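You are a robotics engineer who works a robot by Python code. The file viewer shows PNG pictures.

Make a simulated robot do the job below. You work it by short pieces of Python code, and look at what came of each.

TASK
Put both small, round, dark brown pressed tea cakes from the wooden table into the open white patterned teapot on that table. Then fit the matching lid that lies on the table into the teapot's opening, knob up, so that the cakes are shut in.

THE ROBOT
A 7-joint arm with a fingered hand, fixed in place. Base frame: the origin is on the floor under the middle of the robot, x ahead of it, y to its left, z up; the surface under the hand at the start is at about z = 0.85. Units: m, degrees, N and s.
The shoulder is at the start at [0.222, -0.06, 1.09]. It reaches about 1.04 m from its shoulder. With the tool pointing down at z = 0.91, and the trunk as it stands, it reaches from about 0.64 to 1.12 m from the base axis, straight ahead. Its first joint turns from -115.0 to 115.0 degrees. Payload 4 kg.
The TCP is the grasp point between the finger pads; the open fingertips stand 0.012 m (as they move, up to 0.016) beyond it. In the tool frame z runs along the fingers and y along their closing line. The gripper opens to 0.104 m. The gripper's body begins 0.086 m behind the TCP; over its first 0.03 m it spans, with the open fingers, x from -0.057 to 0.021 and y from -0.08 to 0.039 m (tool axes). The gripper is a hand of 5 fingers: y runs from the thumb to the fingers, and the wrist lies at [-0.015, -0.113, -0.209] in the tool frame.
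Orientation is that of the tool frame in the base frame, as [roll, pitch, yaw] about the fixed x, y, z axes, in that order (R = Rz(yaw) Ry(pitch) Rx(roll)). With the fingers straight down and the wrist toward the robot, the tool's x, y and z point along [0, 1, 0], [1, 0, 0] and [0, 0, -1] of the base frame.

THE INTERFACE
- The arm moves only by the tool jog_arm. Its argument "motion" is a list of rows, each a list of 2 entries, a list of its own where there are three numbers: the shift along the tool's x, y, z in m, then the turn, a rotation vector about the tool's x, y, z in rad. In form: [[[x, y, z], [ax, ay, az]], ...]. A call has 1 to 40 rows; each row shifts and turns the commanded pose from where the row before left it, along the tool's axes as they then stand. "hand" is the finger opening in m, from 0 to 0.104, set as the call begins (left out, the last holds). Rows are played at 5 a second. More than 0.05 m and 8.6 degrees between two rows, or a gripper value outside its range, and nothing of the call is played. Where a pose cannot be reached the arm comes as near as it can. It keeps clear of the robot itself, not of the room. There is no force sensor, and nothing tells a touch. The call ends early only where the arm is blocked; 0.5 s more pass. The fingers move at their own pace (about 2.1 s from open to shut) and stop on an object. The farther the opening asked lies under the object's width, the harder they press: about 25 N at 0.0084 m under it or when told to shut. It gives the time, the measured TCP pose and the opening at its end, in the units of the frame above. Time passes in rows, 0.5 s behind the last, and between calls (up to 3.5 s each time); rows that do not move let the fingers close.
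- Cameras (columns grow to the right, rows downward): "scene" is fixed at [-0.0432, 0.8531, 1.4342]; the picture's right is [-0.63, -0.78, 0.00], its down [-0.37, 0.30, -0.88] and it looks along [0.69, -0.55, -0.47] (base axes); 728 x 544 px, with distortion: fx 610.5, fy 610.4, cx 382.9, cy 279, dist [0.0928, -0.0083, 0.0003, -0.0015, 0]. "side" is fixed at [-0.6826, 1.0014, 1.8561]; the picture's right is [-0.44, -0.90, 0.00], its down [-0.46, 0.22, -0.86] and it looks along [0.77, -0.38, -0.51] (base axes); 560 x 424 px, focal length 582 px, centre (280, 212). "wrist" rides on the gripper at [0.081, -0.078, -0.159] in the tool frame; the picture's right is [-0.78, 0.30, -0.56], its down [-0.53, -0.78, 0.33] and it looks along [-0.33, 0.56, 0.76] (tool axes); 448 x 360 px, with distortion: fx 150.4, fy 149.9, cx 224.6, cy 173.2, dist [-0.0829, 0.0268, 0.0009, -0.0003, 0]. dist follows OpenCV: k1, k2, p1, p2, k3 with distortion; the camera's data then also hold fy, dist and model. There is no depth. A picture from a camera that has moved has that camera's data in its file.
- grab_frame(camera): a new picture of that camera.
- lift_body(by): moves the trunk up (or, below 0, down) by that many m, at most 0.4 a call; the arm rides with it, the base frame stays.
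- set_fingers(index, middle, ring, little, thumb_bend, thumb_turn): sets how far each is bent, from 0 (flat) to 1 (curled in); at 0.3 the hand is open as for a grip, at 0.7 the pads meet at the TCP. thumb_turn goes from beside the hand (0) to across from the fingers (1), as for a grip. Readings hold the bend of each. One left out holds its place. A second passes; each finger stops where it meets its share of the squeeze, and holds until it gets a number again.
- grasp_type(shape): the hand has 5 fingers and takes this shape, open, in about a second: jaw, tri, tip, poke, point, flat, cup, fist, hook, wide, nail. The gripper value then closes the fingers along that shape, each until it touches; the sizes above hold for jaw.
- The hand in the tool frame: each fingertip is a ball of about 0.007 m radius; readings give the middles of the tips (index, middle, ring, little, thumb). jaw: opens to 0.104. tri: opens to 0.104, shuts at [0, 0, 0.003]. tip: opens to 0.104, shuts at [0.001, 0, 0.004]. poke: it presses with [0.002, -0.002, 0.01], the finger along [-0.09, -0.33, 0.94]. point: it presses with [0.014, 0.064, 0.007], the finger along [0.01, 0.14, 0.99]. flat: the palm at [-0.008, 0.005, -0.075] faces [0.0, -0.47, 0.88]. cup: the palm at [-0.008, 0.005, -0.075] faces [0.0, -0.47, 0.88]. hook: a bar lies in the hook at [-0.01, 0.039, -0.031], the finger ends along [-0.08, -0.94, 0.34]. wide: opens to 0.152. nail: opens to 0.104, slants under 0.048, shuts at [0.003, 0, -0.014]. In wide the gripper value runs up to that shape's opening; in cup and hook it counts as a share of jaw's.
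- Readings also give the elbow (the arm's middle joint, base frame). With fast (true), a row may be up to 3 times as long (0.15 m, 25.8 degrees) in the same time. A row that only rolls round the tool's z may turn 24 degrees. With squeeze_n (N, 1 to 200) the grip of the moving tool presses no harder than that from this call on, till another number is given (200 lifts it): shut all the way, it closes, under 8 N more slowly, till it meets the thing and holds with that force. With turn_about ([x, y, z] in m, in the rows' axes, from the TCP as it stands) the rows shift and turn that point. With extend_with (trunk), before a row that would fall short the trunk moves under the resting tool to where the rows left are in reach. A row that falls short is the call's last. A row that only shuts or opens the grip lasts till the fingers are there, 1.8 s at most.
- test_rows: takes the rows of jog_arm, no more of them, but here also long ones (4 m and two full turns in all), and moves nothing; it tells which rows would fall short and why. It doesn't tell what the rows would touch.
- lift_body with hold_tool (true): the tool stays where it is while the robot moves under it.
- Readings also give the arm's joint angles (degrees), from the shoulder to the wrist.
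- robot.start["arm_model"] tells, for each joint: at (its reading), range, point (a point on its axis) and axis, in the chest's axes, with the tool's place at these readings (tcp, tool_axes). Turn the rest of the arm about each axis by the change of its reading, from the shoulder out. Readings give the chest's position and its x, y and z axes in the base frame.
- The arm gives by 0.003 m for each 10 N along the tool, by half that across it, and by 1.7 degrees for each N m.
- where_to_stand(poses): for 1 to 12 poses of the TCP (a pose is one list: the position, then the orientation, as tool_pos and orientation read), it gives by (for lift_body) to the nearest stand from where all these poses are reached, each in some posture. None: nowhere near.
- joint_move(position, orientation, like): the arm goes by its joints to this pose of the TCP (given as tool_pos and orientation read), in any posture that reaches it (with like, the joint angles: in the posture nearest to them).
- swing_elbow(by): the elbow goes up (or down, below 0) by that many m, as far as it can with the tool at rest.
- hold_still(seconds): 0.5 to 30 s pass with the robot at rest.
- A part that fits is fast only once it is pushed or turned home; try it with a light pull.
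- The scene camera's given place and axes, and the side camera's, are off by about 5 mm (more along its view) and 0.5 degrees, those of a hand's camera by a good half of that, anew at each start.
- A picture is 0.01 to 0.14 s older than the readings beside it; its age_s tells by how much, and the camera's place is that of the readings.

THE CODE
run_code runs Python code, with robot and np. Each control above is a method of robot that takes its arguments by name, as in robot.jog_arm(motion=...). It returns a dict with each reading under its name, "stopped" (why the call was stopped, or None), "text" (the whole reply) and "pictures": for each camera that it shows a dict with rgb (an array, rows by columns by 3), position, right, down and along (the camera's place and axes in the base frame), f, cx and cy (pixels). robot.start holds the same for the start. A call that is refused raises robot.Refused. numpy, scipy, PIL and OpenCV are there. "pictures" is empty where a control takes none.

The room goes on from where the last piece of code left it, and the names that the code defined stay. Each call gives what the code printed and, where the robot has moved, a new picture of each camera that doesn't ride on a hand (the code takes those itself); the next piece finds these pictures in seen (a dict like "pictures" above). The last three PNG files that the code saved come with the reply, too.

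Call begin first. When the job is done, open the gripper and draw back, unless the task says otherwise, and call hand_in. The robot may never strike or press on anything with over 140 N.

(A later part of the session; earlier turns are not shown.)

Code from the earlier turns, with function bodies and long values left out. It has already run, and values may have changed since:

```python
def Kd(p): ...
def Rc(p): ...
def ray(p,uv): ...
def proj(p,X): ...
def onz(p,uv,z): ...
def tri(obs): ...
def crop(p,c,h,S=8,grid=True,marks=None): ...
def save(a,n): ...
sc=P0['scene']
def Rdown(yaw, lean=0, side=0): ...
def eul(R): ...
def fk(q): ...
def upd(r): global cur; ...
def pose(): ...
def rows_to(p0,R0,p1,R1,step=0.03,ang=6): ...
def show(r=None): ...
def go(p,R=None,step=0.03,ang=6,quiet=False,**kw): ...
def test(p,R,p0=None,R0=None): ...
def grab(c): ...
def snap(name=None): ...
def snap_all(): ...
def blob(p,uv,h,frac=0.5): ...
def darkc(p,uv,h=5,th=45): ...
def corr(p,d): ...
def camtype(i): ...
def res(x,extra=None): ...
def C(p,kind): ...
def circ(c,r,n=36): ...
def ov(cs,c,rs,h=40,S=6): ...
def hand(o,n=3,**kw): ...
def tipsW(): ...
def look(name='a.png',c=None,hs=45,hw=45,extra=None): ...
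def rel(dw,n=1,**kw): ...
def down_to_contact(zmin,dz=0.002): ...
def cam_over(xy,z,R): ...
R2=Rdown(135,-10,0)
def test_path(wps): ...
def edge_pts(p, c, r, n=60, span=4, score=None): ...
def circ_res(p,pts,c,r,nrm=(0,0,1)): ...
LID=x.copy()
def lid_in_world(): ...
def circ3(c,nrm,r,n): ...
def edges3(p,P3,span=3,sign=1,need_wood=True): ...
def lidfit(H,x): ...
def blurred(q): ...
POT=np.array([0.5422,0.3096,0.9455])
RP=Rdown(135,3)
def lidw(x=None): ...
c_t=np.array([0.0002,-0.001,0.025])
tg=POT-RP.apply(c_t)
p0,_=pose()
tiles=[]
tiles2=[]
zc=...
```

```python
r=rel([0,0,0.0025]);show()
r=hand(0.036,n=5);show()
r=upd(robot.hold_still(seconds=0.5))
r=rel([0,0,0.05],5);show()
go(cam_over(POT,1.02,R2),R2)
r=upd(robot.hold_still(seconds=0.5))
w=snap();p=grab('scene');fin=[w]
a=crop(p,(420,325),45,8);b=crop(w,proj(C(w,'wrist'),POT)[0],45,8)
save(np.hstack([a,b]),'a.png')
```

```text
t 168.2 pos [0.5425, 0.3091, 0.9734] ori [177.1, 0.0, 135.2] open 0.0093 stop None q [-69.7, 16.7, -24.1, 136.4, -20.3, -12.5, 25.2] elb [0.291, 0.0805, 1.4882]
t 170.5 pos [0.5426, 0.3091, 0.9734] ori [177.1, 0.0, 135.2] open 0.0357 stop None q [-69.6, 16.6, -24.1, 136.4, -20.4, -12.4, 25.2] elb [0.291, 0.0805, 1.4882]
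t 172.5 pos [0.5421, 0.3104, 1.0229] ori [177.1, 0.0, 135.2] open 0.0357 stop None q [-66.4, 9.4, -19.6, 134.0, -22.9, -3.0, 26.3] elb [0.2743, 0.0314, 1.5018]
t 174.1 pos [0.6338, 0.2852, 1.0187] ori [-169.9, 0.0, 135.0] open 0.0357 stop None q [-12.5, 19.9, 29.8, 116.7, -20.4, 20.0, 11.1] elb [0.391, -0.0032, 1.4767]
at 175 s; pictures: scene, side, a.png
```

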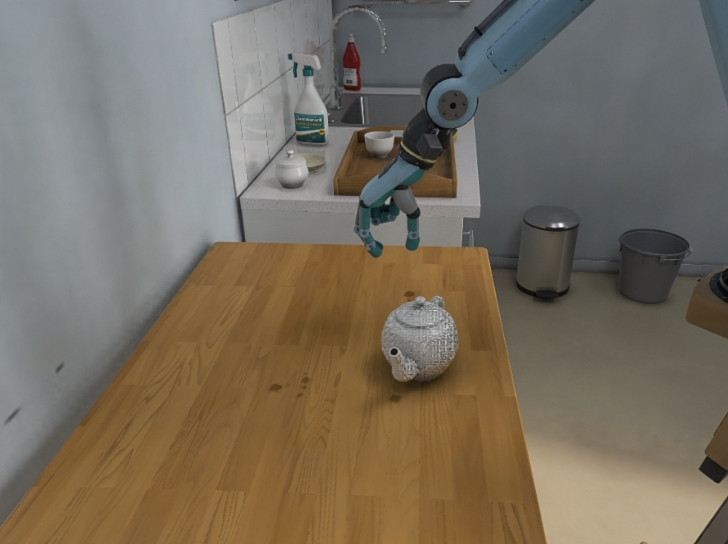

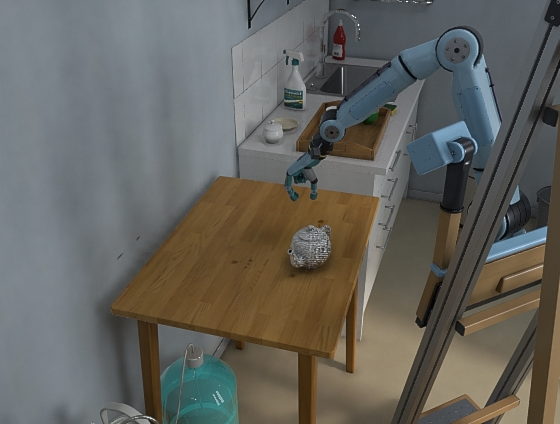

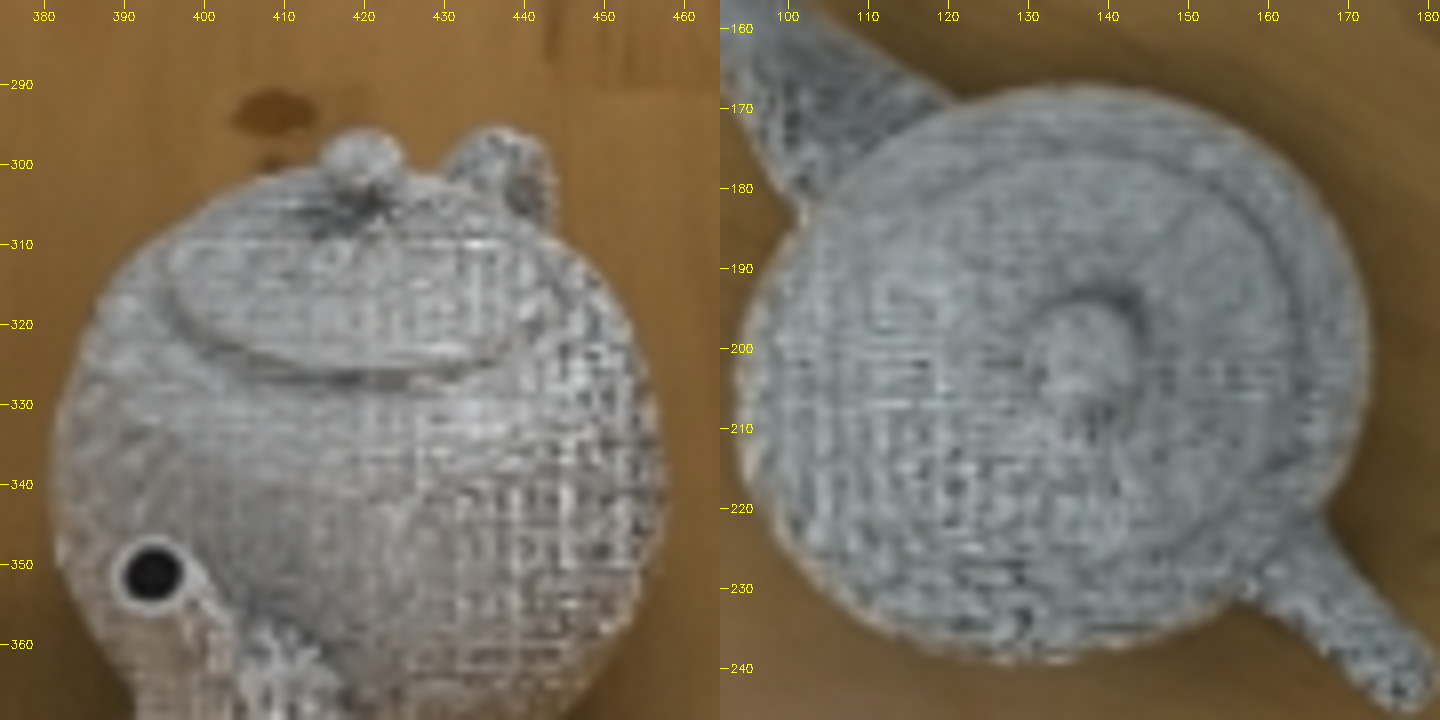

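```python
print(tri([(C(p,'scene'),(419.7,299.7)),(C(w,'wrist'),(136.5,200.5))]),POT)
tl=[]
for path in ([([0.64,0.22,1.04],Rdown(150)),([0.62,0.17,0.99],Rdown(160,10))],[([0.55,0.36,1.06],Rdown(145)),([0.42,0.45,1.03],Rdown(150)),([0.40,0.46,0.96],Rdown(150))]):
    t=test_path(path);print(t.split('\n')[0])
    if t.startswith('every'):
        for pp,RR in path: go(pp,RR,step=0.02)
        upd(robot.hold_still(seconds=0.5))
        w2=snap();cw=C(w2,'wrist')
        tl.append(np.vstack([crop(w2,proj(cw,POT)[0],45,6),crop(w2,proj(cw,POT)[0],45,6,True,np.vstack([proj(cw,circ(POT+[0,0,0.002],LID[3],24)),proj(cw,POT+[0,0,0.0245])]))]))
save(np.hstack(tl),'a.png')
```

```text
(array([0.54174709, 0.31145317, 0.97075378]), [array([-0.3, -0. ]), array([-0.2,  0.3])]) [0.5422 0.3096 0.9455]
every row is in reach
t 176.0 pos [0.6397, 0.2199, 1.0399] ori [179.7, 0.0, 150.1] open 0.0357 stop None q [30.2, 23.1, 65.7, 125.2, -10.0, 12.0, -23.5] elb [0.396, -0.1187, 1.4715]
t 177.2 pos [0.6191, 0.1716, 0.9914] ori [170.2, 0.0, 159.6] open 0.0357 stop None q [46.6, 39.2, 75.3, 135.3, -18.8, 2.0, -37.2] elb [0.439, -0.2361, 1.4107]
every row is in reach
t 180.5 pos [0.5499, 0.3606, 1.0605] ori [179.8, 0.1, 145.1] open 0.0357 stop None q [-29.5, 11.6, 21.9, 122.5, -6.6, 9.7, 0.6] elb [0.3194, 0.0102, 1.4969]
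t 182.9 pos [0.4199, 0.4496, 1.0292] ori [-179.9, 0.1, 149.9] open 0.0357 stop None q [-78.1, 15.2, -10.2, 122.3, -24.2, 6.7, 32.2] elb [0.2573, 0.0832, 1.4888]
t 184.2 pos [0.3993, 0.4611, 0.9596] ori [-179.9, 0.0, 150.2] open 0.0357 stop None q [-92.0, 24.4, -23.7, 124.9, -23.3, -4.1, 37.1] elb [0.2298, 0.1495, 1.4604]
at 185 s; pictures: scene, side, a.png
```

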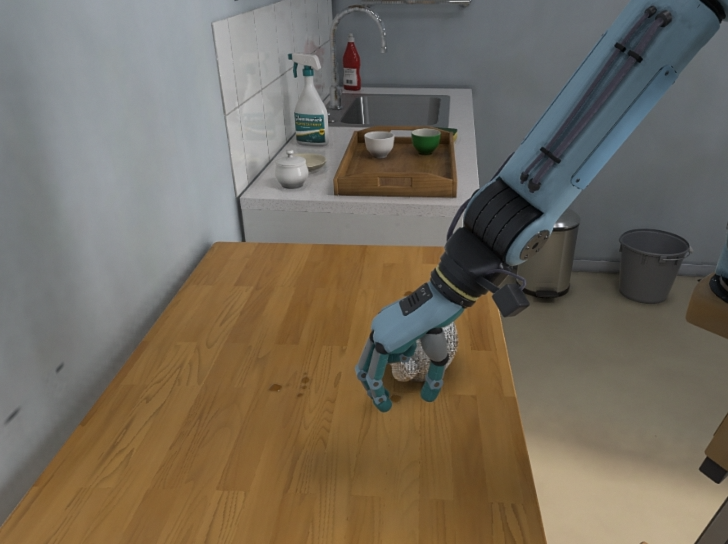

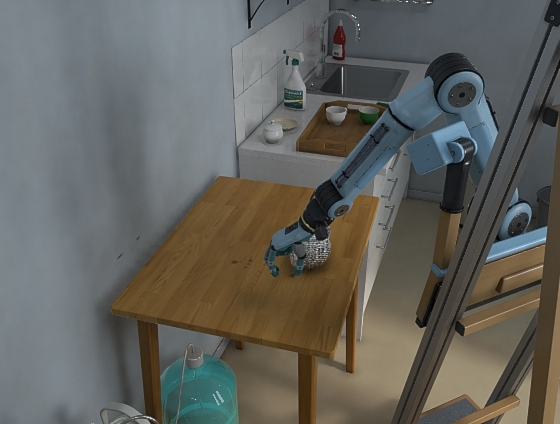

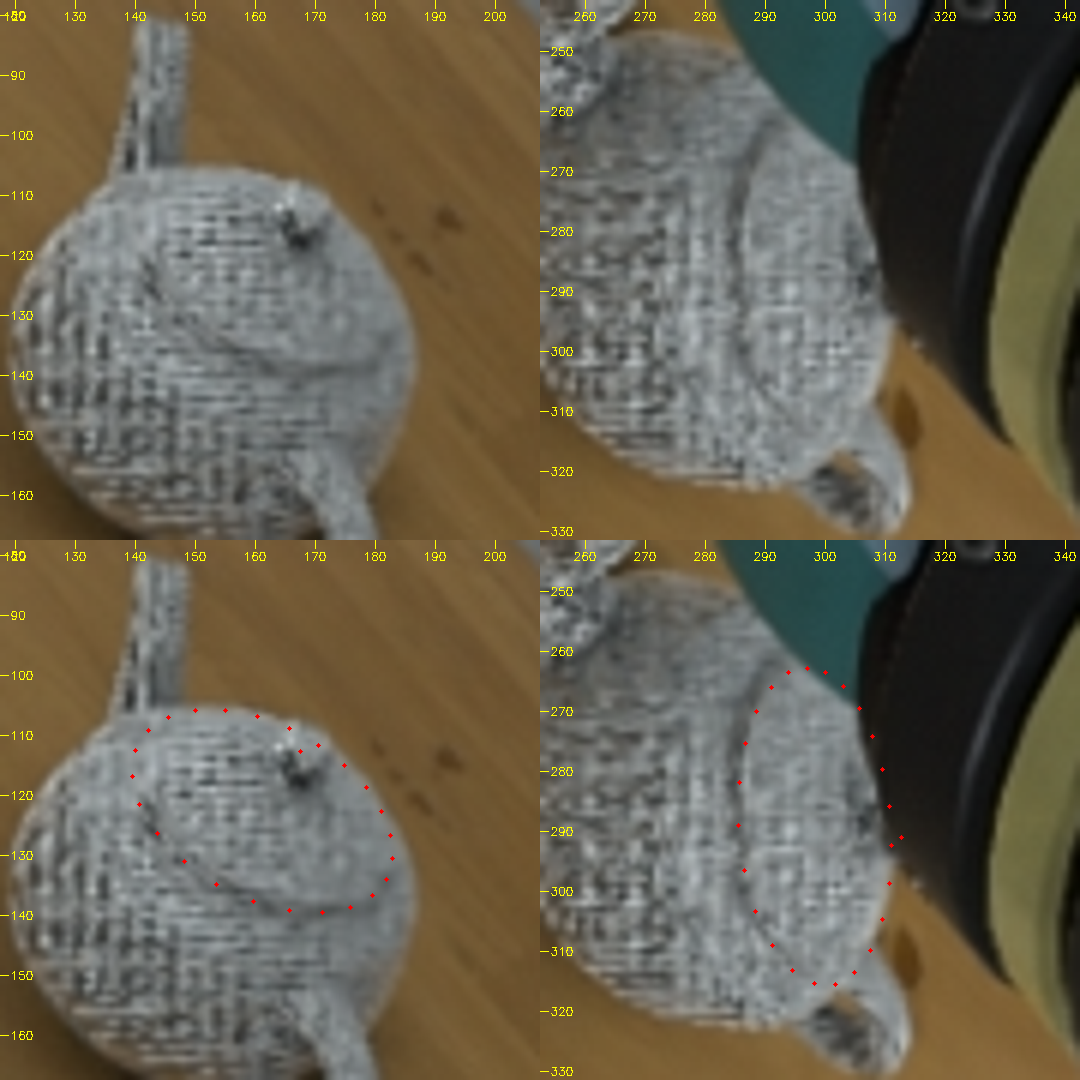

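```python
go([0.41,0.45,1.09],Rdown(150),step=0.025)
go([0.60,0.30,1.14],Rdown(130),step=0.03)
go([0.73,0.11,1.15],Rdown(100),step=0.03)
upd(robot.grasp_type(shape='jaw'));hand(0.104)
upd(robot.hold_still(seconds=2));show()
p=grab('scene')
save(np.hstack([crop(sc,(420,338),50,7),crop(p,(420,338),50,7)]),'a.png')
```

```text
t 186.5 pos [0.411, 0.4495, 1.0916] ori [-179.9, 0.0, 150.2] open 0.0357 stop None q [-76.0, 9.3, -6.4, 119.0, -18.1, 16.1, 25.7] elb [0.2522, 0.0416, 1.5027]
t 188.9 pos [0.5998, 0.298, 1.1386] ori [180.0, -0.4, 129.9] open 0.0357 stop None q [-53.9, 3.3, -12.3, 118.4, -0.5, 21.2, 2.5] elb [0.2668, -0.0131, 1.5094]
t 192.0 pos [0.7275, 0.1121, 1.1505] ori [179.5, 0.2, 99.8] open 0.0357 stop None q [-41.8, 4.5, -23.9, 115.2, -9.2, 23.8, 16.0] elb [0.2847, -0.0263, 1.5101]
t 195.7 pos [0.7276, 0.1125, 1.1505] ori [179.5, 0.2, 99.8] open 0.0969 stop None q [-41.9, 4.5, -23.9, 115.2, -9.2, 23.8, 16.0] elb [0.2847, -0.0263, 1.5101]
at 196 s; pictures: scene, side, a.png
```

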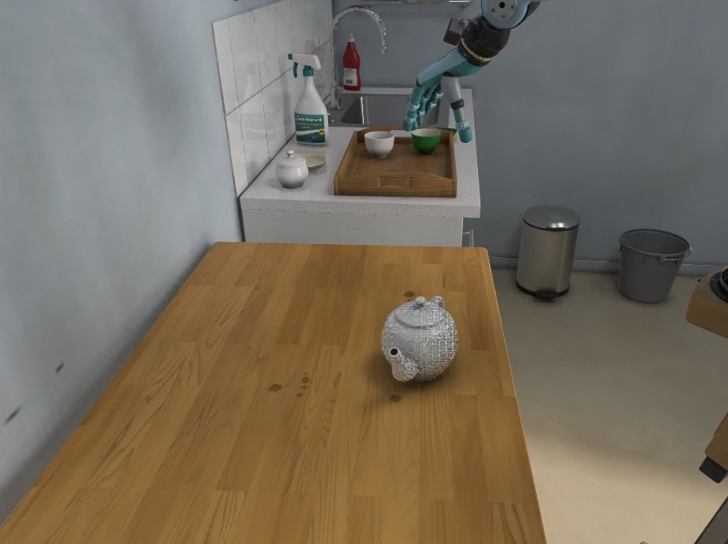

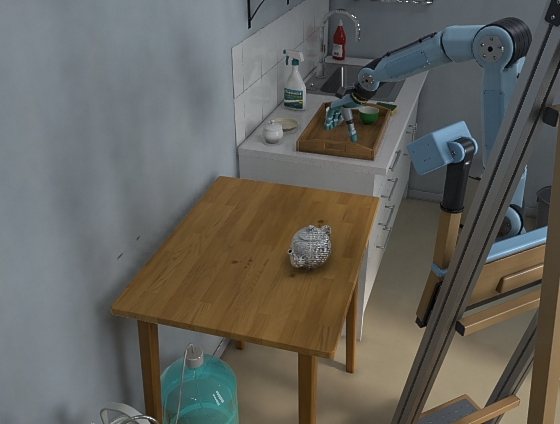

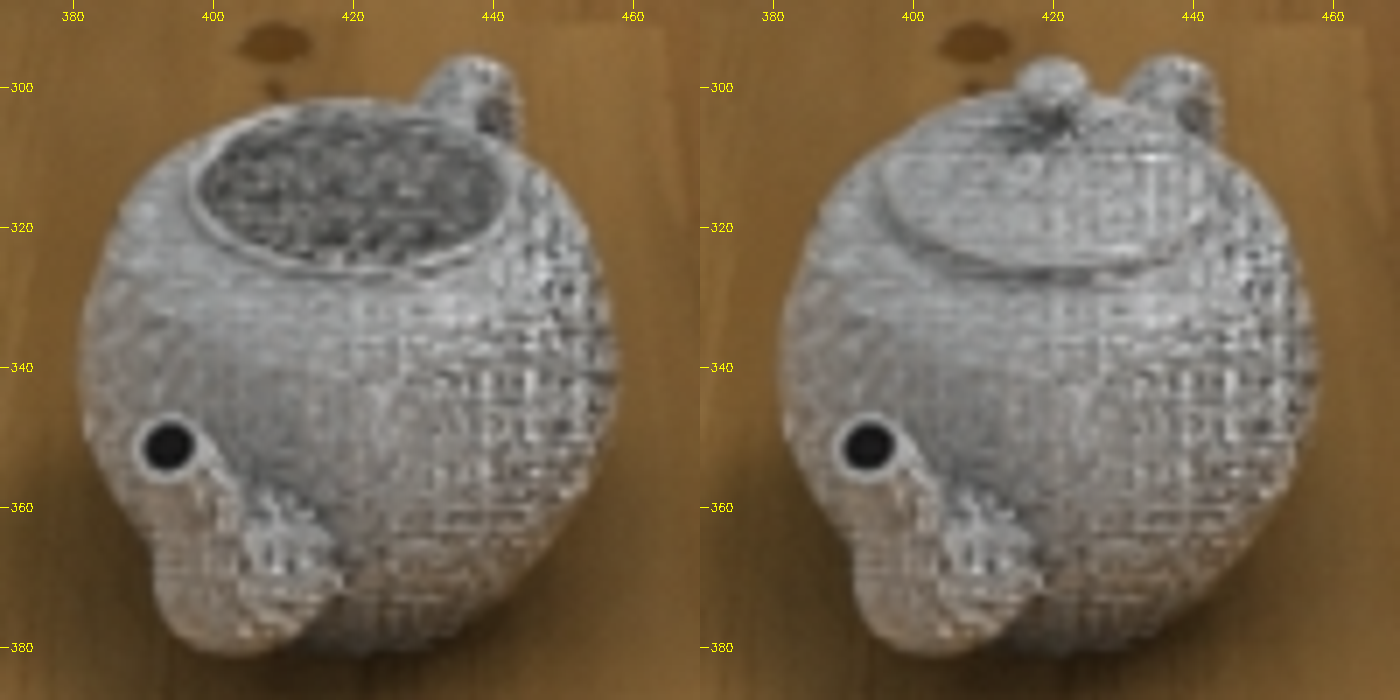

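Request:
hand_in()

```text
Handed in.
```

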